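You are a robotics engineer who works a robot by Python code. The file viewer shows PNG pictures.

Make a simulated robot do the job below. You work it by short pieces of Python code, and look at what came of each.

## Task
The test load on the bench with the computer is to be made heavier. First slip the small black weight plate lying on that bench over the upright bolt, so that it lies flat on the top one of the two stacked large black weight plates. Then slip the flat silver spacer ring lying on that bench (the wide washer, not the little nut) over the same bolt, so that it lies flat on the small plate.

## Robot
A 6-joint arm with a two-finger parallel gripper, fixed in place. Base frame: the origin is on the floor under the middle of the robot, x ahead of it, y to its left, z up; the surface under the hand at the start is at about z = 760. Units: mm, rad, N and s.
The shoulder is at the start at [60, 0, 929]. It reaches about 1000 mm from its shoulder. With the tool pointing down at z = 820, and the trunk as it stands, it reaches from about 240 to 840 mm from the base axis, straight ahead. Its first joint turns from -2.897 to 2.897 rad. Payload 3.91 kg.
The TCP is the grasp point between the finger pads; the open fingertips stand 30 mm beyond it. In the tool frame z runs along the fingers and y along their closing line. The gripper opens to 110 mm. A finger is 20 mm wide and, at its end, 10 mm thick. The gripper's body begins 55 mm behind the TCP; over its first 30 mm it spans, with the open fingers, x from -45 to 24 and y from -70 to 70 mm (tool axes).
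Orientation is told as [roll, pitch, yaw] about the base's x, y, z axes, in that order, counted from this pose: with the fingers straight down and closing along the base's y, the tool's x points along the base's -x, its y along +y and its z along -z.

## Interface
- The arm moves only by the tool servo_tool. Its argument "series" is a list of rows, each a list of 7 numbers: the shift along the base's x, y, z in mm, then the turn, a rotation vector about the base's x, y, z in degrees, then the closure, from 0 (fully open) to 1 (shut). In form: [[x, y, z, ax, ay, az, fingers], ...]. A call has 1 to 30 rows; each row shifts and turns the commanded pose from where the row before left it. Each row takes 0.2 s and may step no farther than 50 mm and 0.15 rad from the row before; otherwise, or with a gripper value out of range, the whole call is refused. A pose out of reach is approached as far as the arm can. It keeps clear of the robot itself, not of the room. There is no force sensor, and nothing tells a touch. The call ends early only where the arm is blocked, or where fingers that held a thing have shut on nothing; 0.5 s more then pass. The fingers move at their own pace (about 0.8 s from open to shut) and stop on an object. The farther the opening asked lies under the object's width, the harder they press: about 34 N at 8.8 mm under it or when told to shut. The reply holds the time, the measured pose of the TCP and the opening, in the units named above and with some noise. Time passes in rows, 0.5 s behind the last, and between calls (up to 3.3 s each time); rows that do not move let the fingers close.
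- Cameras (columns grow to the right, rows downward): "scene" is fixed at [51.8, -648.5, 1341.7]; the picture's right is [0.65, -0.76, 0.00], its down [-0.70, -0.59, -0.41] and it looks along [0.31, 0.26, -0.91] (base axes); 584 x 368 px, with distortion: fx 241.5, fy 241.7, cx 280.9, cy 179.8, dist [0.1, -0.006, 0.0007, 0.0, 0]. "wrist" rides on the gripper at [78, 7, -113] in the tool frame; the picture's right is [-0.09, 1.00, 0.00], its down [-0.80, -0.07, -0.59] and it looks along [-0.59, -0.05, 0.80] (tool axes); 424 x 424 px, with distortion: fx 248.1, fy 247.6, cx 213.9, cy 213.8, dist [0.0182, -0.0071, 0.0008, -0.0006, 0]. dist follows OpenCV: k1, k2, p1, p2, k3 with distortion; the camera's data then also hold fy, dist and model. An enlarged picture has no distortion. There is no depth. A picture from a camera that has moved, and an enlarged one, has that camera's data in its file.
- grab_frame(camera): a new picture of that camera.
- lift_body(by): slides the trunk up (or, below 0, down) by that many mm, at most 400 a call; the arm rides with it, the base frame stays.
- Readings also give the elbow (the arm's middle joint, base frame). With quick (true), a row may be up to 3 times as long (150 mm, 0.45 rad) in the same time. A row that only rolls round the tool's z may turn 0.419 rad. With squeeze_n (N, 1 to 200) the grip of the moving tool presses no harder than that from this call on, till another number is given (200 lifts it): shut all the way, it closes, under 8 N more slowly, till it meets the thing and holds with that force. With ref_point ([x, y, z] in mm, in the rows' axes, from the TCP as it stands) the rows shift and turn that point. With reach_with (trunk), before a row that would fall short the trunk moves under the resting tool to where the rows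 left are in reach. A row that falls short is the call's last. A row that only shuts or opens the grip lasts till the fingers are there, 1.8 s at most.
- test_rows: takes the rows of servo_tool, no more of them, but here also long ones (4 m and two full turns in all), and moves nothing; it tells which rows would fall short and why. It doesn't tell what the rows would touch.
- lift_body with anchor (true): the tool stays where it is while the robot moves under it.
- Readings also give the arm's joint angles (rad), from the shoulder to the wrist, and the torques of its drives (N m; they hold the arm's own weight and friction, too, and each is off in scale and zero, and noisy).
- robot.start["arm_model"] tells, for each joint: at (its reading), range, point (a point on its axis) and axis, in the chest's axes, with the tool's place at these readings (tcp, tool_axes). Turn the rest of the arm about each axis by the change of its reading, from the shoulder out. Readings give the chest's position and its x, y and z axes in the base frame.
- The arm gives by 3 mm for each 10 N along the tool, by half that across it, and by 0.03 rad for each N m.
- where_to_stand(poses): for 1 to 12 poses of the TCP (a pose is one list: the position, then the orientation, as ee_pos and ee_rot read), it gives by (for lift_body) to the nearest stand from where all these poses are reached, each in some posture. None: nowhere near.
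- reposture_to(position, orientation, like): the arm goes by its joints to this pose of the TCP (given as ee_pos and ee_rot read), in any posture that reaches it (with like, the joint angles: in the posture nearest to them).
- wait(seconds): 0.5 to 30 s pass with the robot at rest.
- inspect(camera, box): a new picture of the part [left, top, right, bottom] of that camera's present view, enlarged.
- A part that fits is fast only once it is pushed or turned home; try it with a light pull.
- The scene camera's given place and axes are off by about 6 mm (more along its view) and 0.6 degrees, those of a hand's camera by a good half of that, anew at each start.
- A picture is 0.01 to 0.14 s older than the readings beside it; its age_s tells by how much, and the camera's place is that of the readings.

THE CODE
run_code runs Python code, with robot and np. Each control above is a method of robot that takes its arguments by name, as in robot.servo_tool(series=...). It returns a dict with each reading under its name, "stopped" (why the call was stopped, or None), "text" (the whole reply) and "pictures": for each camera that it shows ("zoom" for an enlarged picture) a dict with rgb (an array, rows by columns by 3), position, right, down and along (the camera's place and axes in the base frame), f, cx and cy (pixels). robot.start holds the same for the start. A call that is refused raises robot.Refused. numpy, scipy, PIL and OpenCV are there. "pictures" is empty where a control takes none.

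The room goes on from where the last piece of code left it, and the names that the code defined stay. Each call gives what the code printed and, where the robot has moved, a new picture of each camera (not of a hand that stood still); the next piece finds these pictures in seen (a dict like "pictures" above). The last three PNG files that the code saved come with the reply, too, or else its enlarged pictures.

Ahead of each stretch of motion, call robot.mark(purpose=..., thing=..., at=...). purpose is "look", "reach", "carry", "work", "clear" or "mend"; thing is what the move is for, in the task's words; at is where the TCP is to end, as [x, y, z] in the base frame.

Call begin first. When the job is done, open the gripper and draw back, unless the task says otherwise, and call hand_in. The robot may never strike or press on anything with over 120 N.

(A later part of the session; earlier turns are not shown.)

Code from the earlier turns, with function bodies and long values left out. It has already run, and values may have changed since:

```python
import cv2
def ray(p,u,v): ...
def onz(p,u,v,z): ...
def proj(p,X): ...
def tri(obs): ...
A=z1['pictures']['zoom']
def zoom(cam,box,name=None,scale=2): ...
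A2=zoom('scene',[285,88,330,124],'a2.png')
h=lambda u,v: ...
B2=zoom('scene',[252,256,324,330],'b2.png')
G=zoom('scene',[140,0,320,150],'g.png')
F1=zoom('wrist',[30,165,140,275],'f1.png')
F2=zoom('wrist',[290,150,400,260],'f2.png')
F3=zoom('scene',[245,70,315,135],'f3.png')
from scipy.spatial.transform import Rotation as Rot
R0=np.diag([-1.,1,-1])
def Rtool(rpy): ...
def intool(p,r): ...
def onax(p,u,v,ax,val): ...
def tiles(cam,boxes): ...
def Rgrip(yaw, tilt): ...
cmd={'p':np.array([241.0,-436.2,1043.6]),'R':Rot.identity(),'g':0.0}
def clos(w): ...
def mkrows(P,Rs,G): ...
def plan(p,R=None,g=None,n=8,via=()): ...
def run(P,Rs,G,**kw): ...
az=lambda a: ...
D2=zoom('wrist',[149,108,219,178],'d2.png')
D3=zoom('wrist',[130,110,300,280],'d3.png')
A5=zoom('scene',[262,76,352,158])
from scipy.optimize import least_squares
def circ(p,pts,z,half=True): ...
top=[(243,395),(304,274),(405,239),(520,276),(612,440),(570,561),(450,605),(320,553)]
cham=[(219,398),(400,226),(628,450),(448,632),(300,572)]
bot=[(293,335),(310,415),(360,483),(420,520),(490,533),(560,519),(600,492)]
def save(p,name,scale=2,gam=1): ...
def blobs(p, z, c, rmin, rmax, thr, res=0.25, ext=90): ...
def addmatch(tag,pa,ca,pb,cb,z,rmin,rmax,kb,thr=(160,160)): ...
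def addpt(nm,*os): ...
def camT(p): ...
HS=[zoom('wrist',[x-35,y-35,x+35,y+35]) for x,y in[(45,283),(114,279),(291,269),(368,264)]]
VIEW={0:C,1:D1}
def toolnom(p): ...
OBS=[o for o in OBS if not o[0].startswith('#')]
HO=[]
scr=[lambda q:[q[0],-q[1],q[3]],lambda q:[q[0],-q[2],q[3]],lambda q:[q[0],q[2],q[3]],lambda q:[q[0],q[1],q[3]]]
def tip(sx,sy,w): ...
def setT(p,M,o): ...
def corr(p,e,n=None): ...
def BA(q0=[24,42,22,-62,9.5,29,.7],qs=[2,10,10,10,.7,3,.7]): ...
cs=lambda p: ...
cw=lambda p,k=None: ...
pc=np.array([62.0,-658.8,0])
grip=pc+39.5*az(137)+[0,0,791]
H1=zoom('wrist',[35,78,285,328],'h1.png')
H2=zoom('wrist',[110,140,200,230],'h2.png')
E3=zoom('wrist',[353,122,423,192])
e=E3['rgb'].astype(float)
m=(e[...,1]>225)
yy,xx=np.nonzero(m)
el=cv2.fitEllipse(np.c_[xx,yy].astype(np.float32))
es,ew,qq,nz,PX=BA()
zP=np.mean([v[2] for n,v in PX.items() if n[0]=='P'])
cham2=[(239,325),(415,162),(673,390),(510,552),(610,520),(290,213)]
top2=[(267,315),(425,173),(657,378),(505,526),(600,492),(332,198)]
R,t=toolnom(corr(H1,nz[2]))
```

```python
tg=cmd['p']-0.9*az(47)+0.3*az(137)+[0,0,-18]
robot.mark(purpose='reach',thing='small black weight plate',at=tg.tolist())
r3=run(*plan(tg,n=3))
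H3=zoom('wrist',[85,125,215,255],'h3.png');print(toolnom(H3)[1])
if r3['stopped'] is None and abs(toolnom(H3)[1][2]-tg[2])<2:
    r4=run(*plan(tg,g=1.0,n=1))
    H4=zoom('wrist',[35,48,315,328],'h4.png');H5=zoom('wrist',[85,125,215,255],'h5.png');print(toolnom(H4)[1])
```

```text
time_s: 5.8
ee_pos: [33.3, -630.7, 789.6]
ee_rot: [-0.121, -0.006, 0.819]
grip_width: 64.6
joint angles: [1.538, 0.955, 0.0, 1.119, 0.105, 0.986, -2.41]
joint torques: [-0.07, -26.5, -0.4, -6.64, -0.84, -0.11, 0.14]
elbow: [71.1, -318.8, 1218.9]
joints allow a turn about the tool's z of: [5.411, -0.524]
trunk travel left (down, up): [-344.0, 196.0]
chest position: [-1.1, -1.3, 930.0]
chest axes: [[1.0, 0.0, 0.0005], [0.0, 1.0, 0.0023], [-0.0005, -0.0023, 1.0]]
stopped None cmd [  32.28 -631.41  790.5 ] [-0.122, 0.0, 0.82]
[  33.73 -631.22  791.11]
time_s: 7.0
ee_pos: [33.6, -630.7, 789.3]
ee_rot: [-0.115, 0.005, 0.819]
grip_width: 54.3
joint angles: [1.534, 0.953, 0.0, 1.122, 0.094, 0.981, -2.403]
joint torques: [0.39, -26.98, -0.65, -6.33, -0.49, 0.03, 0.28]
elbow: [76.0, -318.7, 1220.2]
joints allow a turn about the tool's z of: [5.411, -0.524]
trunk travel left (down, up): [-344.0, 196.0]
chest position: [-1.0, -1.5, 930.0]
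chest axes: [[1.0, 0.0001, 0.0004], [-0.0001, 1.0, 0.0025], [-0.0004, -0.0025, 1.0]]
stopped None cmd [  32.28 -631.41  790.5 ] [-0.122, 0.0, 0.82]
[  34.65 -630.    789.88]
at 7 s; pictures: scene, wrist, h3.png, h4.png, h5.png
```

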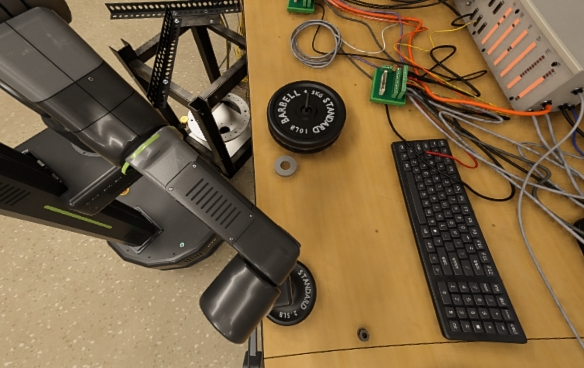

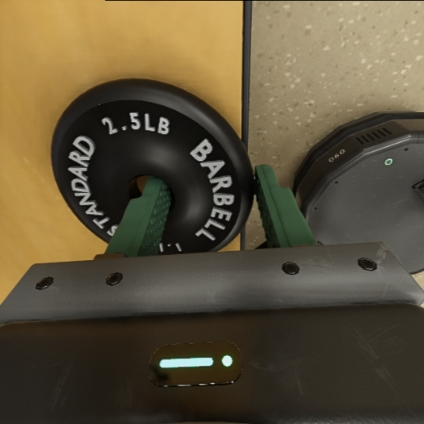

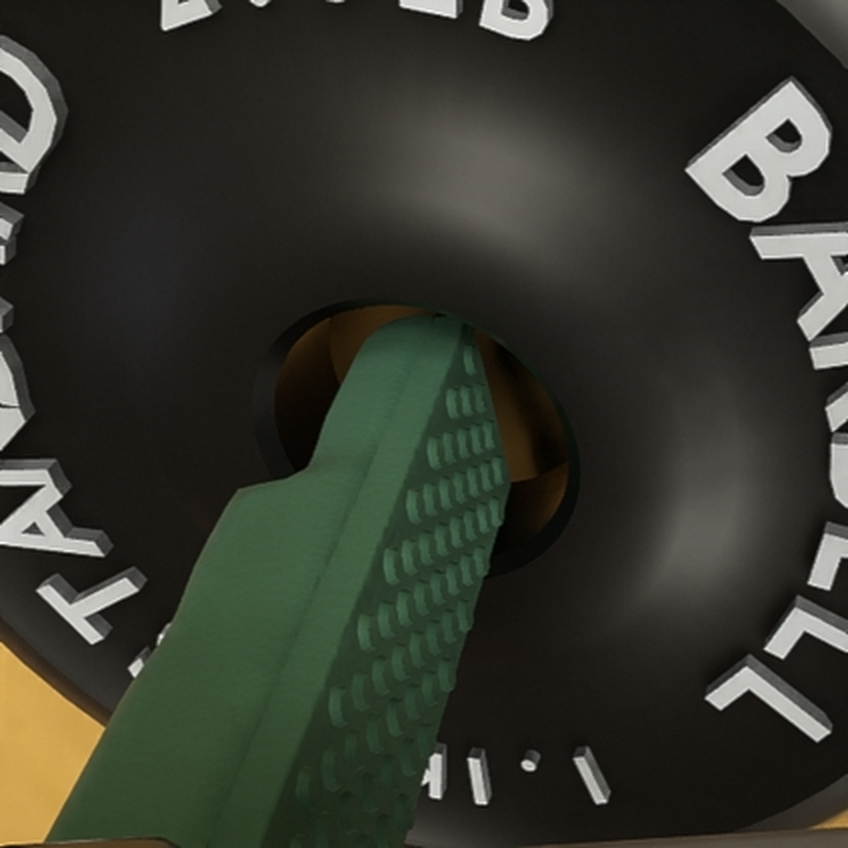

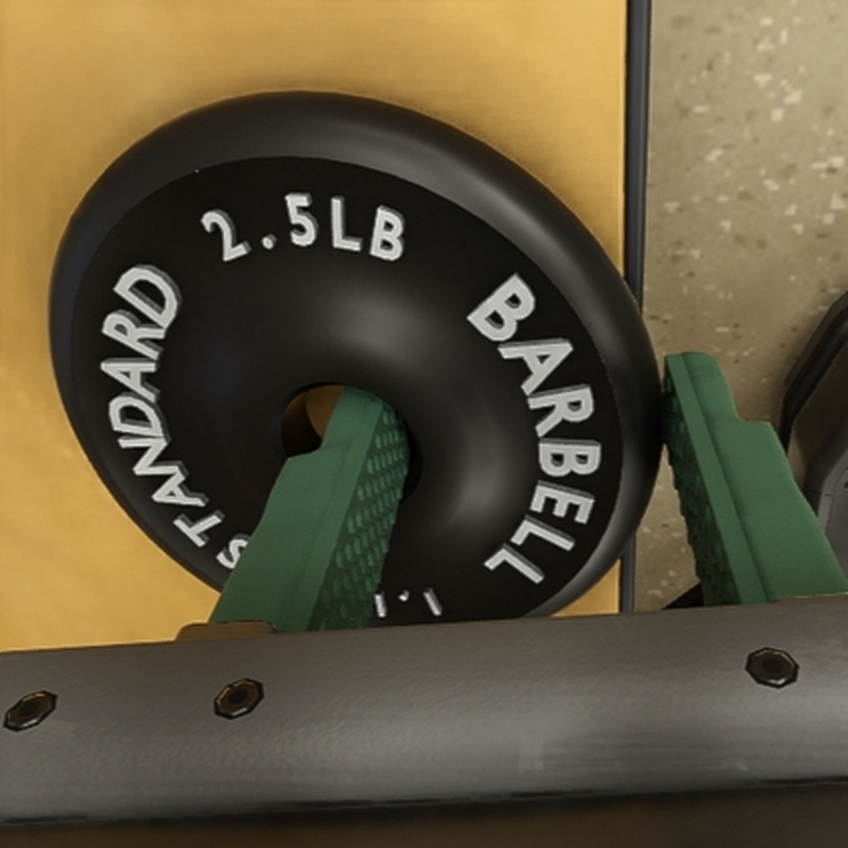

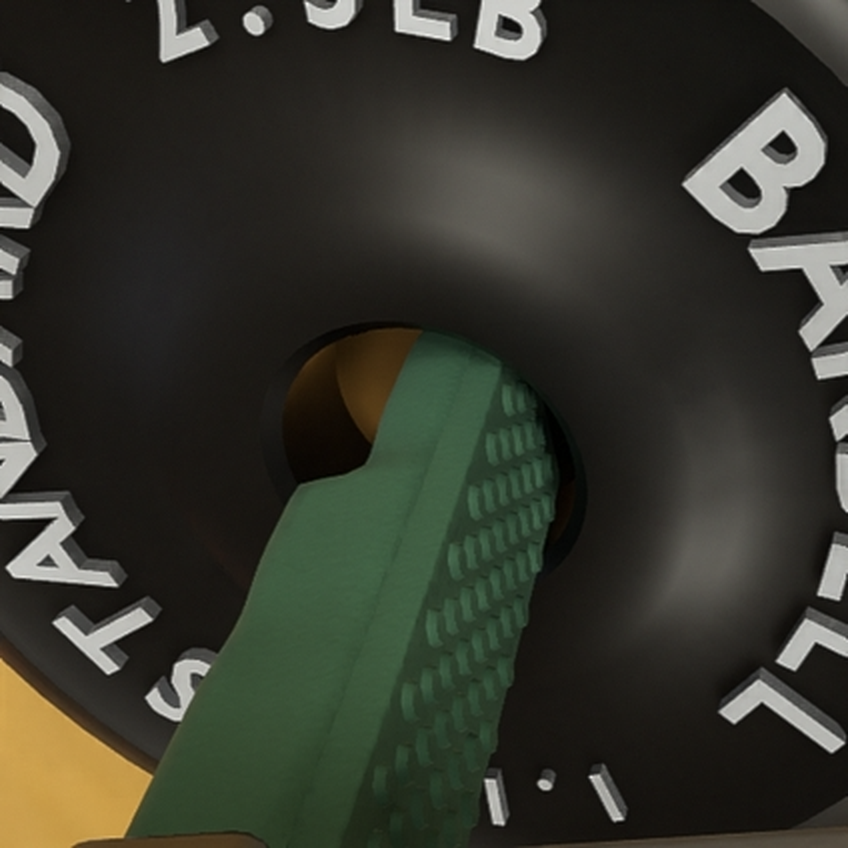

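```python
pc0=np.array([62.2,-659.1,776.7]) # centre of top face
MOD=np.array([v-pc0 for n,v in PX.items() if n[0]=='P']);MOD[:,2]=1.0
mb,_,_=blobs(cs(B2),777.7,pc0[:2],30,54,160)
MAR=np.array([mb[int(np.argmin([np.linalg.norm(b[0]-pc0-m) for b in mb]))][1] for m in MOD])
def inframe(p,R,t):
    M,o=camT(p);return setT(p,R.T@M,R.T@(o-t))
def platepose(p,R,t,thr=125,its=(5,2,1)):
    for tol in its:
        q=inframe(p,R,t);b,im,m=blobs(q,1.0,[0,0],28,56,thr,ext=66);P3=[];UV=[]
        for x,ar in b:
            d=np.linalg.norm(MOD-x,axis=1);j=d.argmin()
            if d[j]<tol and .8<ar/MAR[j]<1.3:P3.append(MOD[j]);UV.append(proj(q,x)[0])
        P3=np.array(P3);UV=np.array(UV)
        f=lambda x:(proj(p,(Rot.from_rotvec(x[:3]).as_matrix()@R@P3.T).T+t+x[3:])-UV).ravel()
        so=least_squares(f,np.zeros(6),loss='soft_l1',f_scale=.4,x_scale=[.01]*3+[1]*3)
        R=Rot.from_rotvec(so.x[:3]).as_matrix()@R;t=t+so.x[3:]
    print('n',len(P3),'rms px',np.sqrt(np.mean(so.fun**2)))
    return R,t
def held(p,rel=None,thr=125):
    Rt,tt=toolnom(p)
    R,t=(np.eye(3),pc0) if rel is None else (Rt@rel[0],tt+Rt@rel[1])
    R,t=platepose(cw(p),R,t,thr)
    print('plate top centre',t,'normal deg',np.degrees(R[:2,2]),'in tool',Rt.T@(t-tt),np.degrees(Rt.T@R[:,2])[:2])
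    return Rt.T@R,Rt.T@(t-tt)
rel0=held(H4)
robot.mark(purpose='carry',thing='small black weight plate',at=[404,-386,862])
r5=run(*plan(cmd['p']+[2,-1,20],n=5))
H6=zoom('wrist',[35,48,315,328],'h6.png');rel1=held(H6,rel0)
```

```text
n 17 rms px 0.14394480945022278
plate top centre [  64.66 -656.26  776.49] normal deg [-0.07 -0.  ] in tool [ -1.36 -38.07  17.82] [ 0.34 -6.46]
time_s: 8.7
ee_pos: [36.2, -630.5, 812.1]
ee_rot: [-0.118, -0.005, 0.82]
grip_width: 54.3
joint angles: [1.534, 0.925, 0.0, 1.108, 0.101, 1.026, -2.403]
joint torques: [0.58, -32.95, -0.82, -10.43, -1.11, -0.51, 0.06]
elbow: [72.6, -311.8, 1225.2]
joints allow a turn about the tool's z of: [5.411, -0.524]
trunk travel left (down, up): [-344.0, 196.0]
chest position: [-0.6, -2.6, 930.0]
chest axes: [[1.0, 0.0, 0.0005], [0.0, 1.0, 0.0032], [-0.0005, -0.0032, 1.0]]
stopped None cmd [  34.28 -632.41  810.5 ] [-0.122, 0.0, 0.82]
n 16 rms px 0.14921209966854534
plate top centre [  66.78 -658.08  797.22] normal deg [-0.52 -0.01] in tool [ -1.33 -38.07  17.78] [ 0.27 -6.38]
at 9 s; pictures: scene, wrist, h6.png
```

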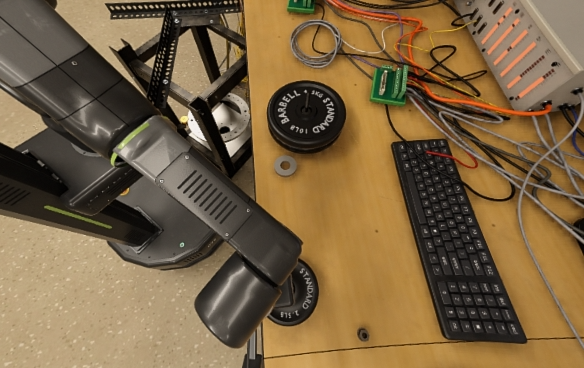

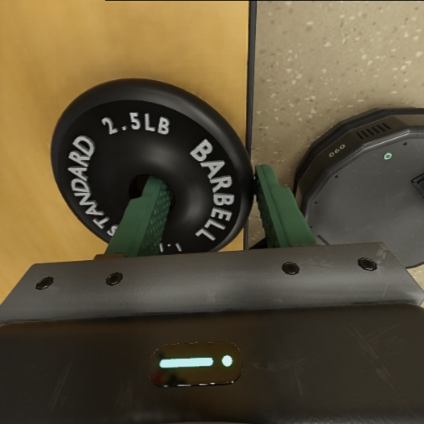

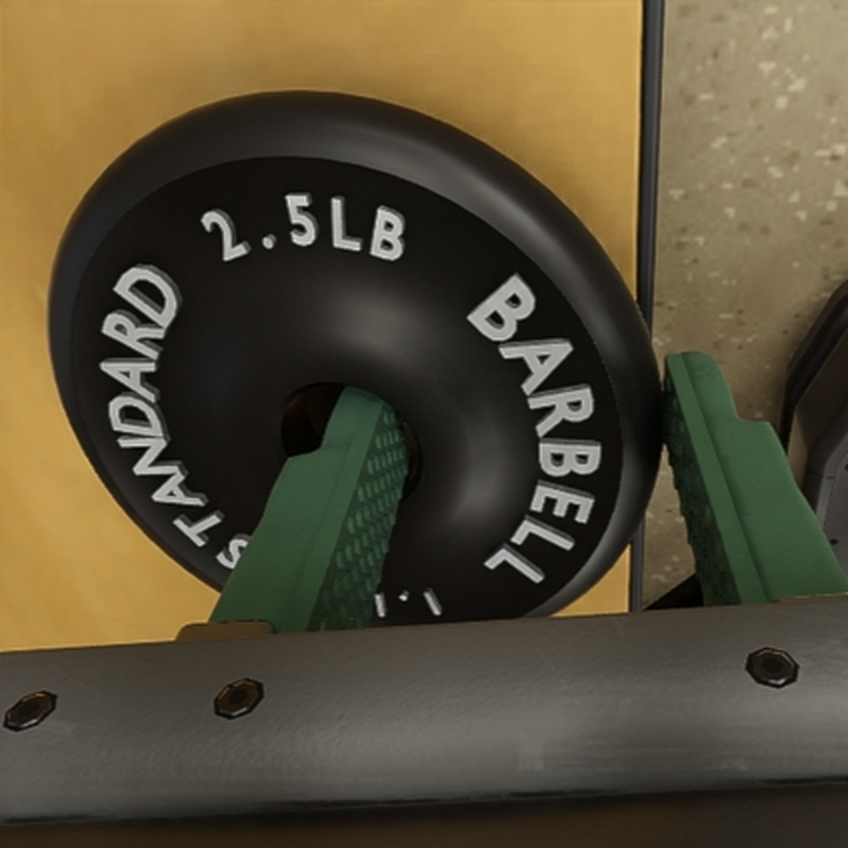

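```python
def bolt_est():
    hb=PX['hub'];o,d=ray(cs(A2),*h(607,64));t=((hb-o)[:2]@d[:2])/(d[:2]@d[:2]);return hb,o+t*d
hb,bt=bolt_est();print(hb,bt)
nrm=rel1[0][:,2];wax=np.array([0,-1.,0]);wax-=nrm*(nrm@wax);wax/=np.linalg.norm(wax)
gapT=rel1[1]+8.2*wax   # gap centre on the plate's top face, tool frame
Rb=Rgrip(31,6.6)
tg=np.array([bt[0],bt[1],bt[2]+16+24])-Rb.as_matrix()@R0@gapT
pl=plan(tg,Rb,n=20,via=[[50,-622,965],[230,-500,tg[2]+8]])
print(tg,np.array(pl[0])[-8:]);print(robot.test_rows(series=mkrows(*pl))['text'])
robot.mark(purpose='carry',thing='small black weight plate',at=tg.tolist())
r6=run(*pl)
H7=zoom('wrist',[35,48,315,328]);rel2=held(H7,rel1)
H8=zoom('wrist',[90,30,330,270],'h8.png')
S7=zoom('scene',[265,55,355,150],'s7.png')
```

```text
[ 428.01 -426.63  832.04] [ 428.01 -426.63  896.06]
[ 402.12 -386.12  949.32] [[ 283.03 -465.31  952.81]
 [ 310.8  -446.78  952.64]
 [ 336.05 -429.96  952.03]
 [ 358.13 -415.28  951.25]
 [ 376.42 -403.14  950.49]
 [ 390.27 -393.96  949.86]
 [ 399.05 -388.15  949.46]
 [ 402.12 -386.12  949.32]]
every row is in reach
time_s: 13.7
ee_pos: [402.9, -386.6, 949.5]
ee_rot: [-0.114, -0.001, 0.543]
grip_width: 54.0
joint angles: [0.702, 0.513, 0.0, 1.428, -0.038, 1.091, -1.229]
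joint torques: [0.49, -24.34, -0.58, -11.83, -1.75, -0.69, 0.07]
elbow: [186.4, -107.0, 1330.8]
joints allow a turn about the tool's z of: [4.189, -1.745]
trunk travel left (down, up): [-344.0, 196.0]
chest position: [0.7, -2.0, 928.4]
chest axes: [[1.0, 0.0, -0.0012], [0.0, 1.0, 0.0017], [0.0012, -0.0017, 1.0]]
stopped None cmd [ 402.12 -386.12  949.32] [-0.115, 0.0, 0.541]
n 15 rms px 0.17211523766427161
plate top centre [ 424.63 -418.54  935.88] normal deg [-0.25 -0.13] in tool [ -1.28 -38.06  17.76] [ 0.21 -6.42]
at 14 s; pictures: scene, wrist, h8.png, s7.png
```

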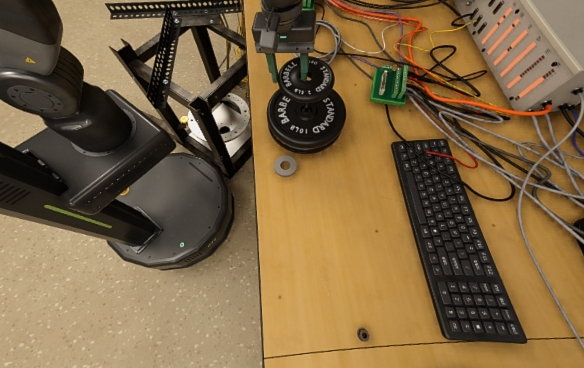

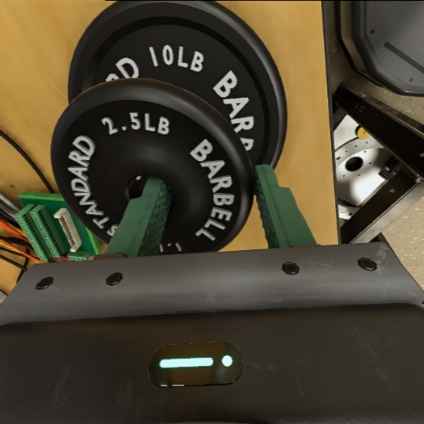

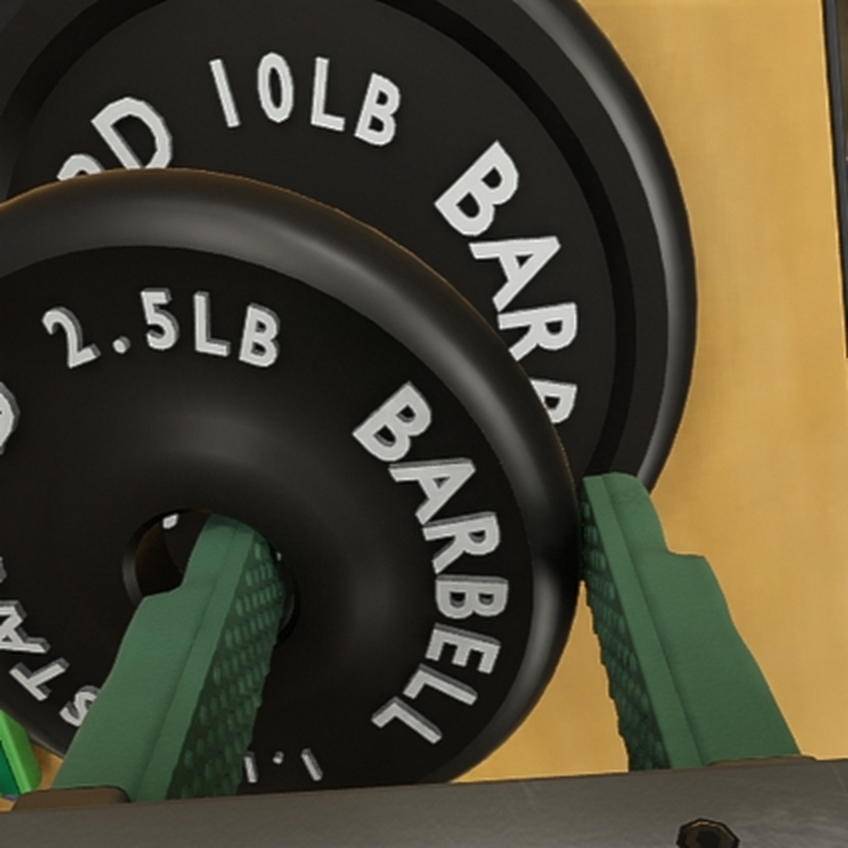

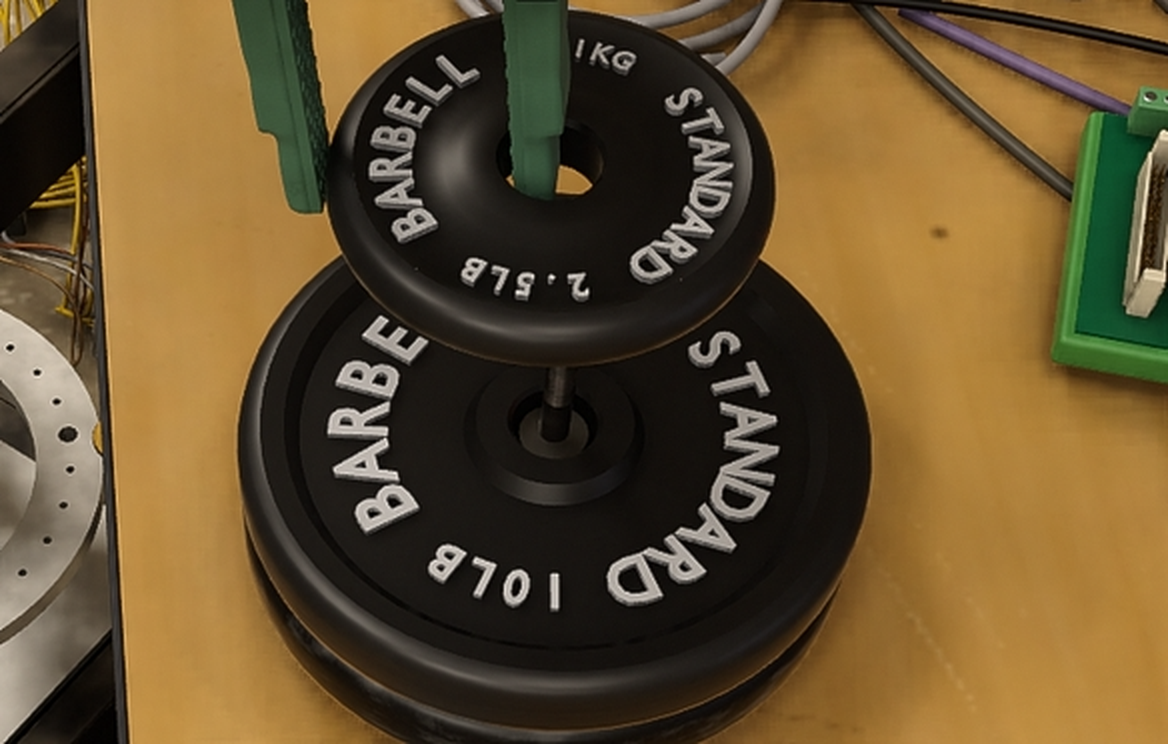

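```python
VIEW[3]=H8
cL=onz(A2,*h(559,437),833)[:2]
def addL(p,k,thr=135):
    b,_,_=blobs(cw(p),829.1,hb[:2],42,78,thr);a,_,_=blobs(cs(A5),829.1,hb[:2],42,78,135);c=0
    for n,v in PX.items():
        if n[0]!='L':continue
        ar=a[int(np.argmin([np.linalg.norm(x-v) for x,_ in a]))][1]
        j=int(np.argmin([np.linalg.norm(x-v) for x,_ in b]))
        if np.linalg.norm(b[j][0]-v)<4 and .85<ar/b[j][1]<1.2:
            OBS.append((n,k,p,*proj(cw(p),b[j][0])[0]));print(n,b[j][0]-v,ar/b[j][1])
addL(H8,3)
S8=zoom('scene',[272,48,340,104],'s8.png');S9=zoom('scene',[248,25,322,72],'s9.png')
Rt,tt=toolnom(H7);Rp,tp=Rt@rel2[0],tt+Rt@rel2[1]
Rs_,ts_=platepose(cs(S8),Rp,tp,110);print(tp,ts_,np.degrees(Rs_[:2,2]))
def letters(p,R,t,thr):
    q=inframe(p,R,t);b,_,_=blobs(q,1.0,[0,0],28,56,thr,ext=66);out={}
    for x,ar in b:
        d=np.linalg.norm(MOD-x,axis=1);j=int(d.argmin())
        if d[j]<.6 and .8<ar/MAR[j]<1.3:out[j]=proj(q,x)[0]
    return out
la=letters(cs(S8),Rs_,ts_,110);lb=letters(cw(H7),Rp,tp,125)
for j in la:
    if j in lb: OBS.append((f'Q{j}','s',S8,*la[j]));OBS.append((f'Q{j}',3,H7,*lb[j]))
es,ew,qq,nz,PX=BA()
hb,bt=bolt_est();print(hb,bt)
```

```text
L11 [ 0.03 -0.87  0.01] 0.9602787456445993
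L13 [ 0.02 -0.98 -0.1 ] 0.9392332789559543
L15 [-0.83 -0.85  0.02] 1.0076705692369803
L4 [-0.19 -0.53  0.23] 0.9136276391554703
L5 [-0.1  -0.55  0.29] 0.8999028182701652
L7 [-0.13 -0.64  0.15] 0.8986111111111111
L8 [-0.13 -0.71  0.3 ] 0.9278033794162827
n 18 rms px 0.20204069401081887
[ 424.63 -418.54  935.88] [ 424.05 -417.91  937.05] [-0.34 -0.14]
rms 0.2649006957637218 
es [ 6.52 -2.12 -0.26 -1.84 -2.42 13.48] [0.78 1.25 1.89 1.55 1.62 1.04] 
ew [ 1.18 -0.34 -1.34  2.4   1.68 -1.31] [0.17 1.14 1.63 1.97 1.32 1.15] 
q [ 23.1   46.31  25.43 -66.9    9.44  27.08   0.82] [0.45 0.32 0.2  1.93 0.16 1.87 0.26] 
noise [[-0.39 -0.04  0.44  0.39 -0.48 -1.17]
 [-0.09  0.24 -0.5   0.72  0.58 -0.43]
 [ 0.33 -0.13  0.39 -0.9  -0.42  0.22]
 [ 0.22  0.19 -0.21 -0.74 -0.49 -0.07]]
L 829.408694310092 0.26378018431886
P 778.3944589276291 0.1479355580543606
{'Q10': array([ 429.23, -462.4 ,  937.93]), 'Q12': array([ 423.35, -374.64,  937.92]), 'Q13': array([ 433.47, -376.34,  938.51]), 'Q14': array([ 392.23, -450.82,  937.61]), 'Q15': array([ 446.52, -455.84,  938.05]), 'Q16': array([ 383.25, -439.4 ,  937.5 ]), 'Q17': array([ 389.8 , -443.66,  937.44]), 'Q18': array([ 381.43, -432.73,  937.46]), 'Q19': array([ 378.71, -425.36,  937.4 ]), 'Q2': array([ 381.03, -402.55,  937.75]), 'Q20': array([ 462.81, -442.92,  938.04]), 'Q3': array([ 386.65, -392.97,  937.73]), 'Q5': array([ 393.09, -384.55,  937.8 ]), 'Q7': array([ 402.79, -378.29,  937.83]), 'Q9': array([ 412.94, -374.39,  937.92]), 'btn': array([ -83.88, -201.07,  252.86]), 'hub': array([ 428.02, -427.24,  832.3 ]), 'n1': array([ 101.48, -811.44,  774.84]), 'n2': array([  92.08, -814.04,  774.65]), 'sc1': array([-128.94, -202.77,  250.12]), 'sc2': array([-94.68, -85.51, 256.66]), 'washer': array([ 290.12, -469.32,  772.84])}
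[ 428.02 -427.24  832.3 ] [ 428.04 -427.27  896.34]
at 14 s; pictures: s8.png, s9.png
```

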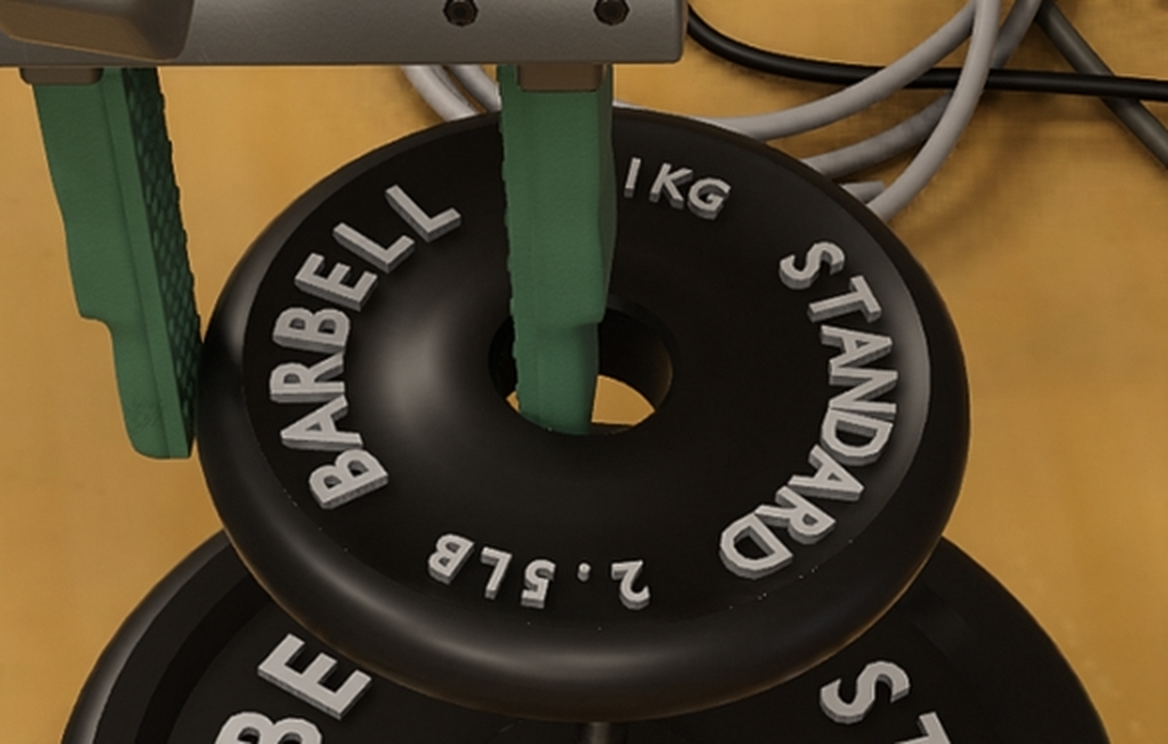

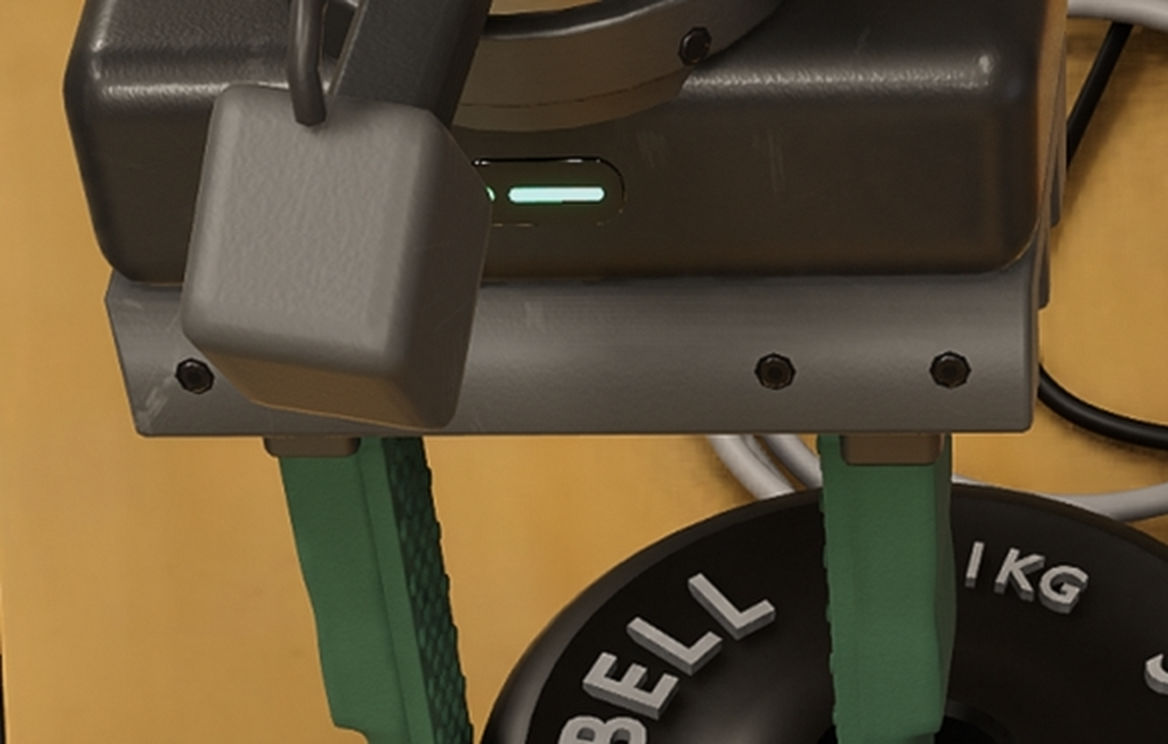

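```python
ew_=az(-59);ev=az(31)
def lat(p,u,v,v0=0):
    o,d=ray(cs(p),*h(u,v));t=((bt-o)@ev+v0)/(d@ev);X=o+t*d;return np.array([(X-bt)@ew_,X[2]])
print('hole wall R',lat(S8,671,368),'L',lat(S8,498,368),'plate edges',lat(S8,197,420),lat(S8,969,420))
print('step near',lat(S8,591,322,-9.4),'far',lat(S8,616,232,9.4),'outer tip',lat(S8,160,458,-9.4))
print('bolt',lat(A2,563,64),lat(A2,651,64),lat(A2,528,385),lat(A2,609,385))
def report(ps,pw=None,guess=None):
    global Rs_,ts_
    Rs_,ts_=platepose(cs(ps),Rs_,ts_ if guess is None else guess,110)
    print('scene: plate centre w,v,z',(ts_-bt)@ew_,(ts_-bt)@ev,ts_[2],'tilt',np.degrees(Rs_[:,2]@ew_),np.degrees(Rs_[:,2]@ev))
report(S8)
R_,t_=platepose(cw(H7,3),Rp,tp);print((t_-bt)@ew_,(t_-bt)@ev,t_[2])
```

```text
hole wall R [  3.76 940.13] L [-24.1  936.45] plate edges [-74.11 918.76] [ 52.48 935.95]
step near [ -9.61 956.18] far [ -7.74 957.06] outer tip [-78.92 918.87]
bolt [ -4.98 895.6 ] [  4.96 897.07] [ -4.57 841.67] [  5.35 843.31]
n 18 rms px 0.2020763119783756
scene: plate centre w,v,z -9.503929356037284 1.258203954160779 937.1905835751282 tilt -0.040937471424064585 -0.32891054876200876
n 15 rms px 0.17169664026959827
-9.482622259029375 1.6371712371499356 936.8456271654353
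at 14 s; pictures: none, as the robot has not moved
```

```python
d=1.8*ew_-1.3*ev+np.array([0,0,-21.5])
robot.mark(purpose='carry',thing='small black weight plate',at=(cmd['p']+d+[0,0,-67]).tolist())
r7=run(*plan(cmd['p']+d,n=4))
S10=zoom('scene',[272,55,340,111],'s10.png');report(S10,guess=ts_+d)
S11=zoom('scene',[294,72,318,92]);save(S11,'s11.png',gam=.6)
H9=zoom('wrist',[35,48,315,328]);rel3=held(H9,rel2)
H10=zoom('wrist',[108,155,178,225]);save(H10,'h10.png',gam=.5)
```

```text
time_s: 14.8
ee_pos: [402.2, -387.3, 928.1]
ee_rot: [-0.115, -0.003, 0.543]
grip_width: 54.0
joint angles: [0.705, 0.541, 0.0, 1.452, -0.04, 1.038, -1.23]
joint torques: [0.45, -24.85, -0.3, -11.61, -1.83, -0.65, 0.11]
elbow: [197.8, -116.9, 1324.9]
joints allow a turn about the tool's z of: [4.189, -1.745]
trunk travel left (down, up): [-344.0, 196.0]
chest position: [0.7, -2.1, 928.4]
chest axes: [[1.0, 0.0, -0.0012], [0.0, 1.0, 0.0017], [0.0012, -0.0017, 1.0]]
stopped None cmd [ 401.93 -388.33  927.82] [-0.115, 0.0, 0.541]
n 20 rms px 0.23131877798566808
scene: plate centre w,v,z -7.639221229487803 0.24849476501004603 915.6977412490686 tilt -0.0888269654619944 -0.29973314998019224
n 15 rms px 0.15248947431830337
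plate top centre [ 424.34 -421.37  915.48] normal deg [-0.29 -0.15] in tool [ -1.23 -38.07  17.15] [ 0.24 -6.39]
at 15 s; pictures: scene, wrist, s10.png, s11.png, h10.png
```

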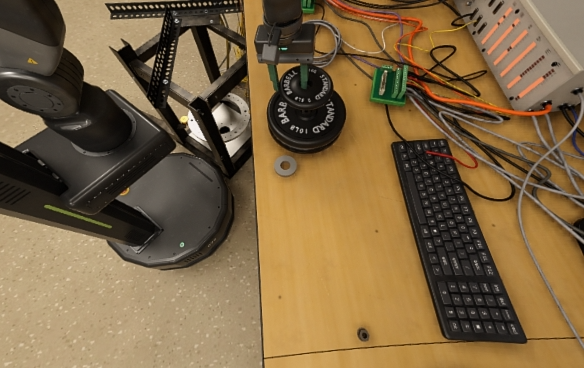

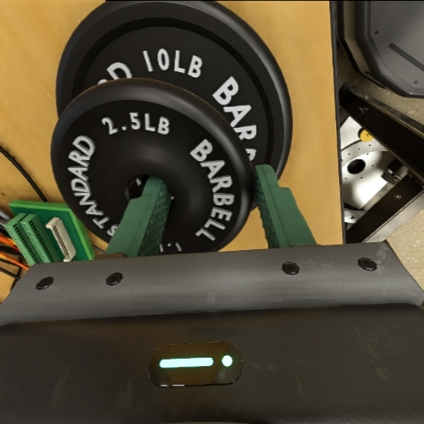

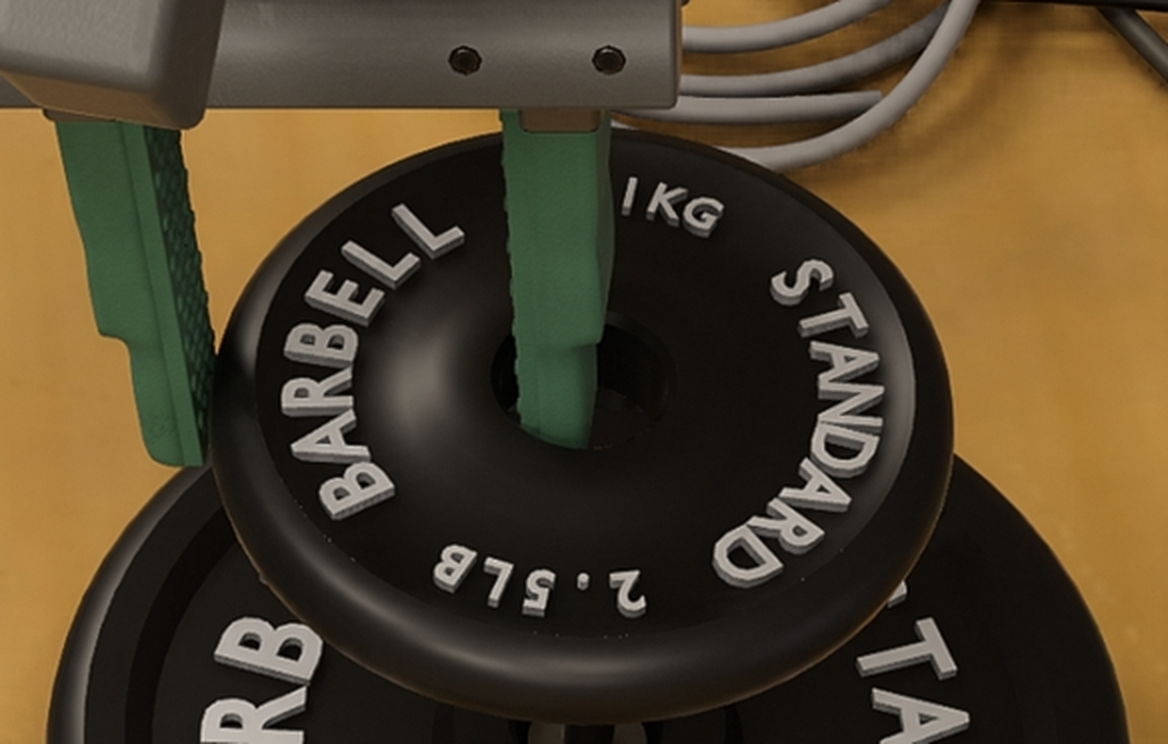

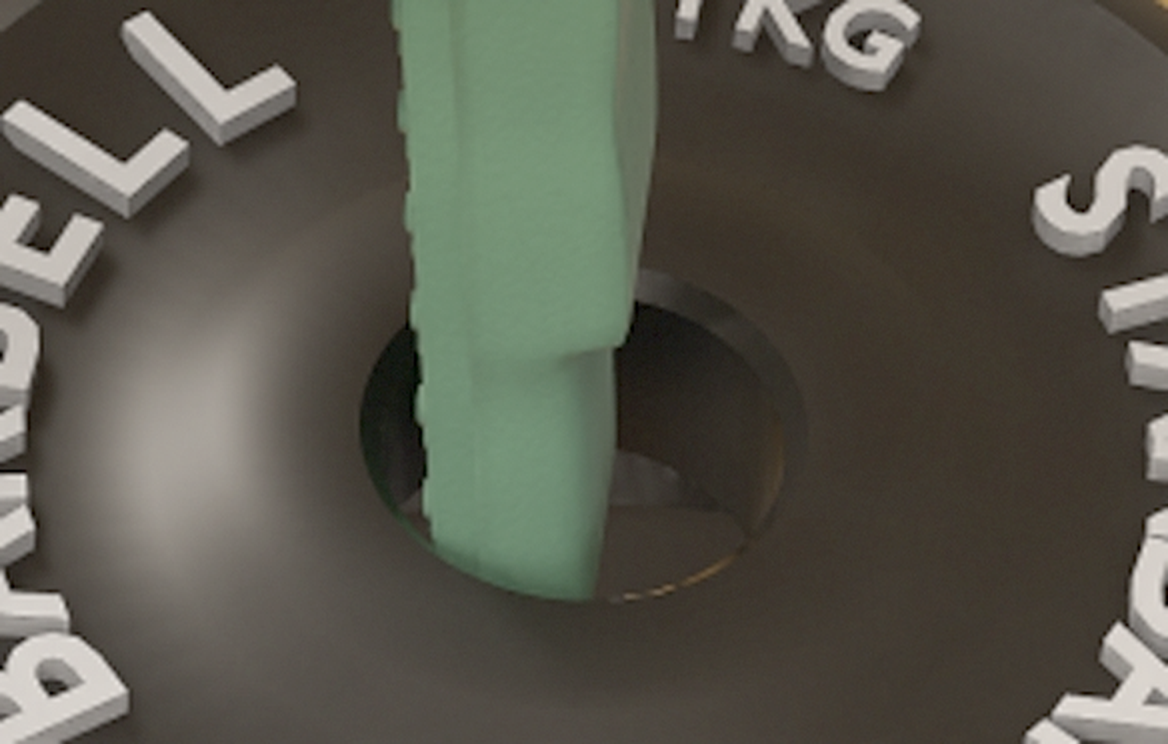

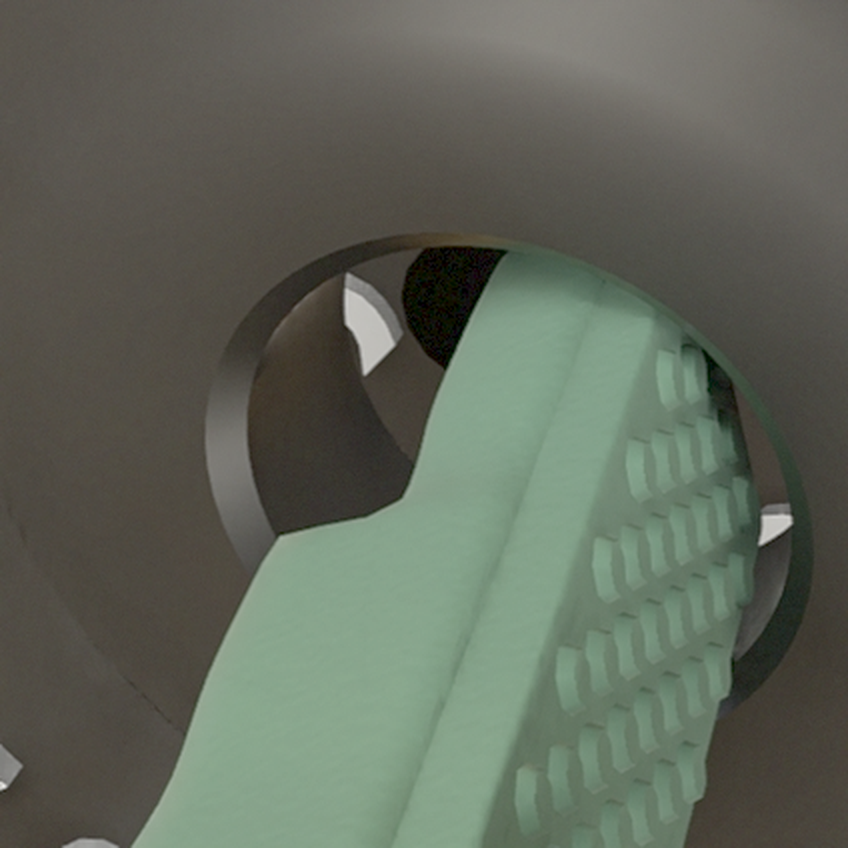

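```python
print('wall',lat(S11,783,440),'cham',lat(S11,360,425),lat(S11,808,440),'step',lat(S11,624,342,-9.4),lat(S11,657,110,9.4),'tipback',lat(S11,616,430,3))
Rt,tt=toolnom(H9);Rp,tp=Rt@rel3[0],tt+Rt@rel3[1]
ed=np.array([onz(cw(H10),*h(*q),bt[2]) for q in[(425,249),(403,298),(415,338),(443,367)]])
print(np.linalg.norm(ed[:,:2]-bt[:2],axis=1),'from hole axis',np.linalg.norm(ed[:,:2]-tp[:2],axis=1))
if lat(S11,783,440)[0]>5.4 and np.linalg.norm(ed[:,:2]-tp[:2],axis=1).max()<14:
    d=0.2*ew_+np.array([0,0,-30.])
    r8=run(*plan(cmd['p']+d,n=7))
    S12=zoom('scene',[272,62,340,118],'s12.png');report(S12,guess=ts_+d)
    S13=zoom('scene',[294,80,318,100]);save(S13,'s13.png',gam=.6)
    H11=zoom('wrist',[35,48,315,328]);rel4=held(H11,rel3)
    H12=zoom('wrist',[108,155,178,225]);save(H12,'h12.png',gam=.5)
```

```text
wall [  5.69 917.82] cham [-23.92 915.06] [  7.41 918.06] step [ -5.96 934.12] [ -5.92 936.58] tipback [ -6.03 914.16]
[5.99 5.86 5.59 5.13] from hole axis [11.43 12.64 12.53 11.67]
time_s: 16.6
ee_pos: [403.9, -389.3, 898.4]
ee_rot: [-0.115, -0.001, 0.543]
grip_width: 54.0
joint angles: [0.705, 0.581, 0.0, 1.485, -0.042, 0.963, -1.227]
joint torques: [0.26, -25.03, -0.55, -10.46, -1.82, -0.77, 0.1]
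elbow: [204.0, -126.0, 1315.6]
joints allow a turn about the tool's z of: [4.189, -1.745]
trunk travel left (down, up): [-344.0, 196.0]
chest position: [0.8, -2.1, 928.4]
chest axes: [[1.0, 0.0, -0.0013], [0.0, 1.0, 0.0017], [0.0013, -0.0017, 1.0]]
stopped None cmd [ 402.04 -388.5   897.82] [-0.115, 0.0, 0.541]
n 18 rms px 0.17944833112087216
scene: plate centre w,v,z -6.527714263004032 0.38470484143421746 885.8513540340412 tilt -0.03687494207104724 -0.2738264746888862
n 17 rms px 0.16507694989397703
plate top centre [ 424.62 -420.79  886.16] normal deg [-0.32 -0.02] in tool [ -1.24 -38.07  17.13] [ 0.23 -6.36]
at 17 s; pictures: scene, wrist, s12.png, s13.png, h12.png
```

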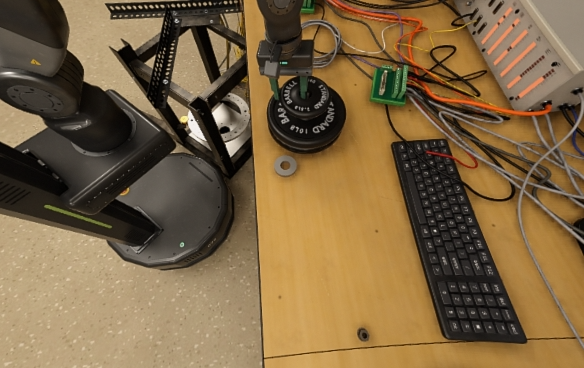

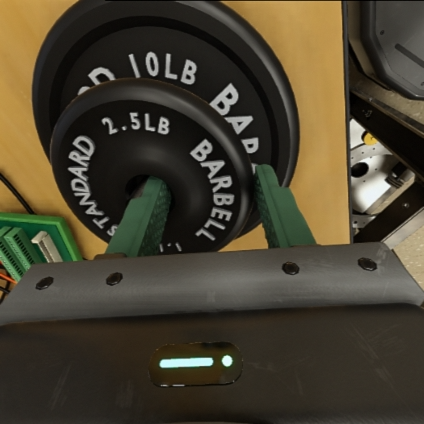

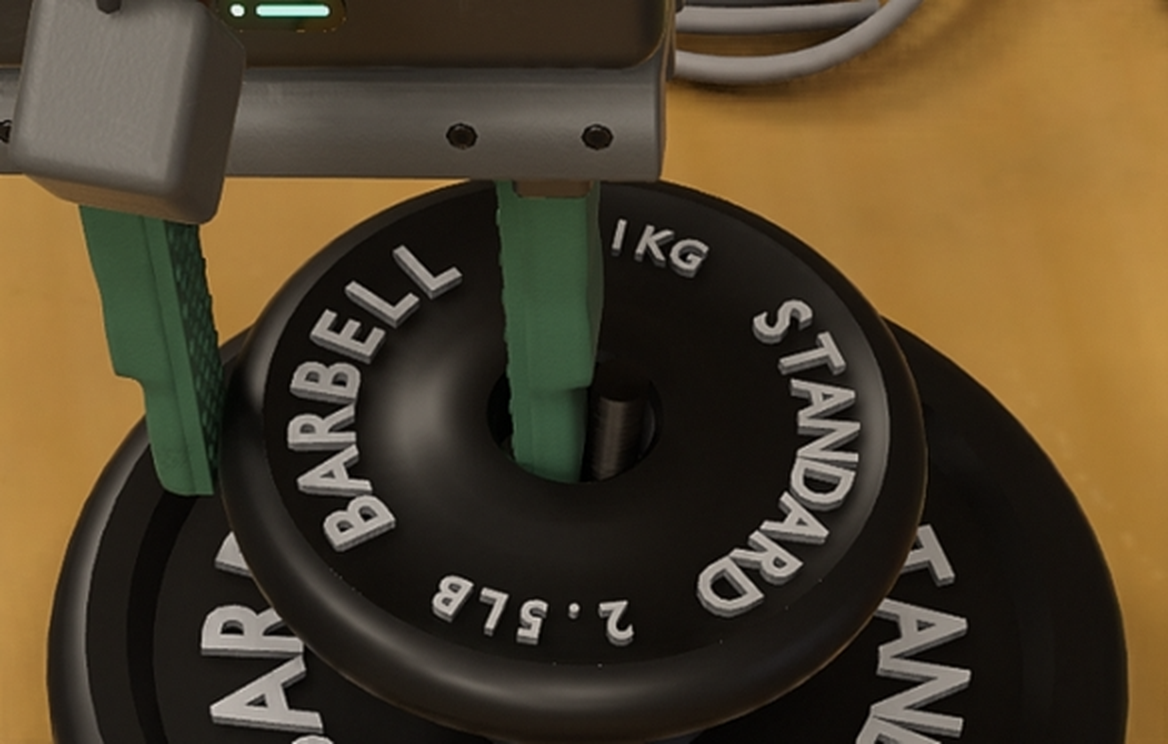

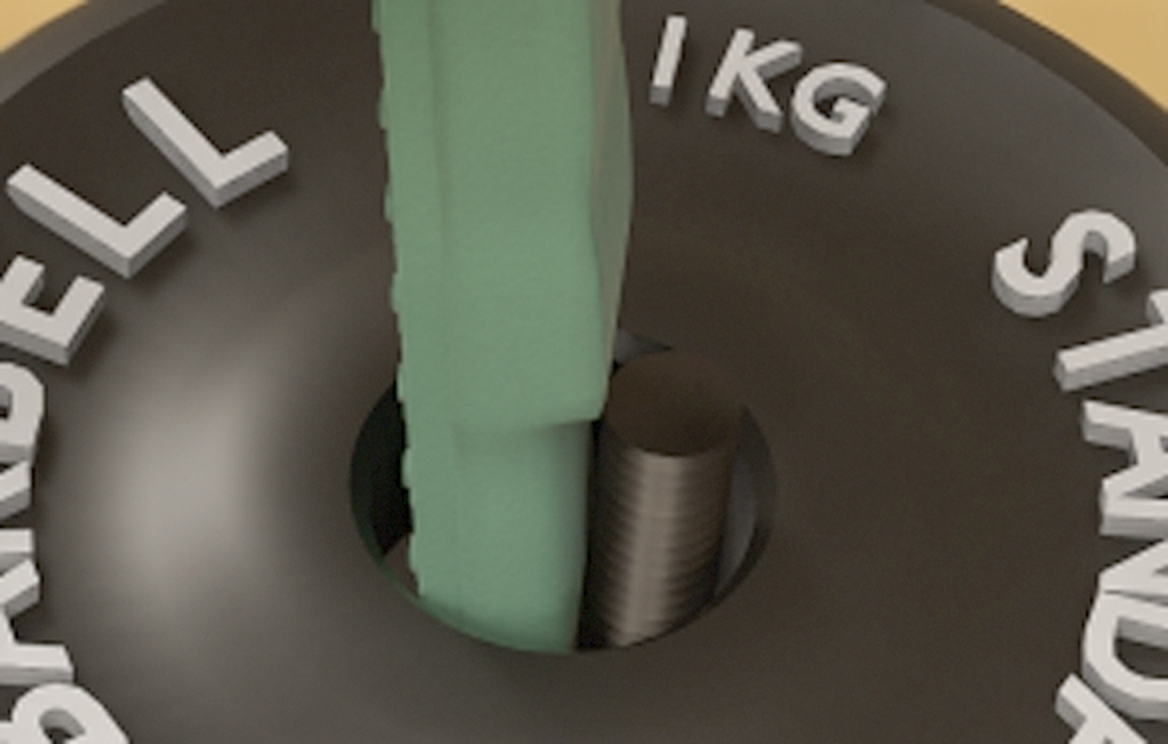

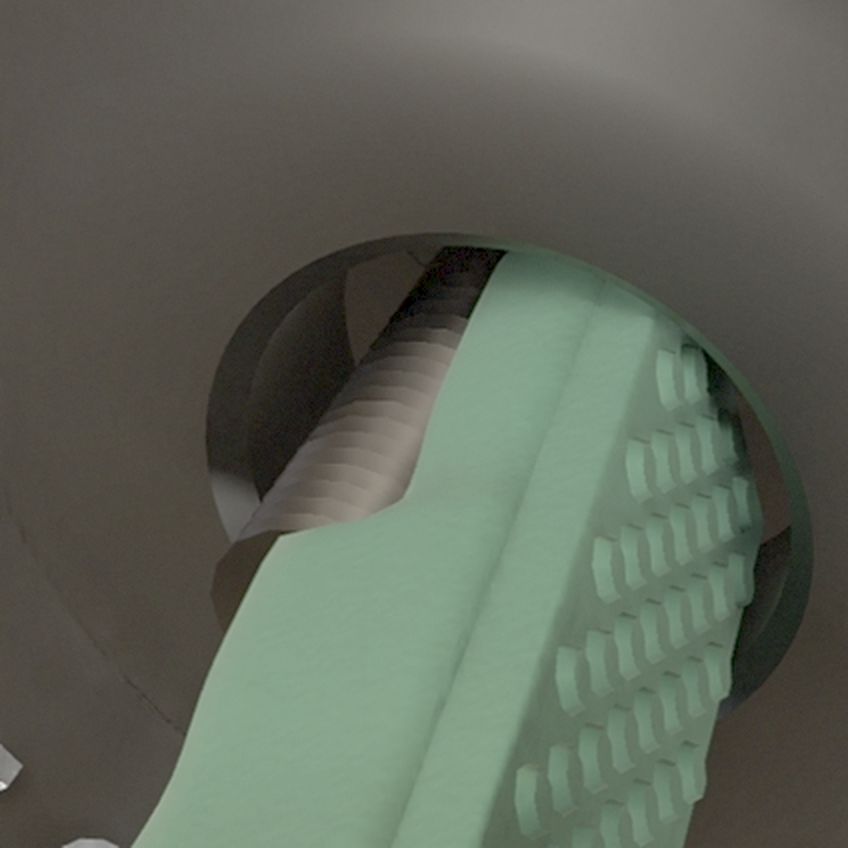

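```python
print('wall',lat(S13,754,495),'step',lat(S13,600,417,-9.4),lat(S13,633,190,9.4),'bolt',lat(S13,607,402),lat(S13,742,404))
p0=cmd['p'].copy()
P=[p0-0.8*ew_+[0,0,-1.0],p0-1.2*ew_+[0,0,-3.5],p0-1.3*ew_+[0,0,-7.5],p0-1.3*ew_+[0,0,-12],p0-1.3*ew_+[0,0,-15]]
r9=run(P,[cmd['R']]*5,[1.0]*5)
S14=zoom('scene',[272,66,340,122]);report(S14,guess=ts_+P[-1]-p0)
S15=zoom('scene',[294,82,318,102]);save(S15,'s15.png',gam=.6)
H13=zoom('wrist',[35,48,315,328]);rel5=held(H13,rel4)
```

```text
wall [  6.86 888.24] step [ -4.86 903.98] [ -4.74 906.74] bolt [ -4.63 895.79] [  5.06 897.02]
time_s: 17.9
ee_pos: [402.0, -386.0, 882.8]
ee_rot: [-0.115, -0.003, 0.544]
grip_width: 54.0
joint angles: [0.705, 0.599, 0.0, 1.51, -0.044, 0.92, -1.223]
joint torques: [0.49, -24.32, -0.61, -9.35, -1.39, -0.14, 0.11]
elbow: [210.6, -129.8, 1311.4]
joints allow a turn about the tool's z of: [4.189, -1.745]
trunk travel left (down, up): [-344.0, 196.0]
chest position: [0.9, -2.2, 928.4]
chest axes: [[1.0, 0.0, -0.0014], [0.0, 1.0, 0.0019], [0.0014, -0.0019, 1.0]]
stopped None cmd [ 401.37 -387.39  882.82] [-0.115, 0.0, 0.541]
n 17 rms px 0.16443838593207288
scene: plate centre w,v,z -8.624208478846473 0.04585867171082418 870.3890411349192 tilt -0.22282446836710923 -0.44061989193056983
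n 17 rms px 0.14226113501924753
plate top centre [ 423.68 -419.74  870.66] normal deg [-0.35  0.12] in tool [ -1.24 -38.05  17.11] [ 0.23 -6.38]
at 18 s; pictures: scene, wrist, s15.png
```

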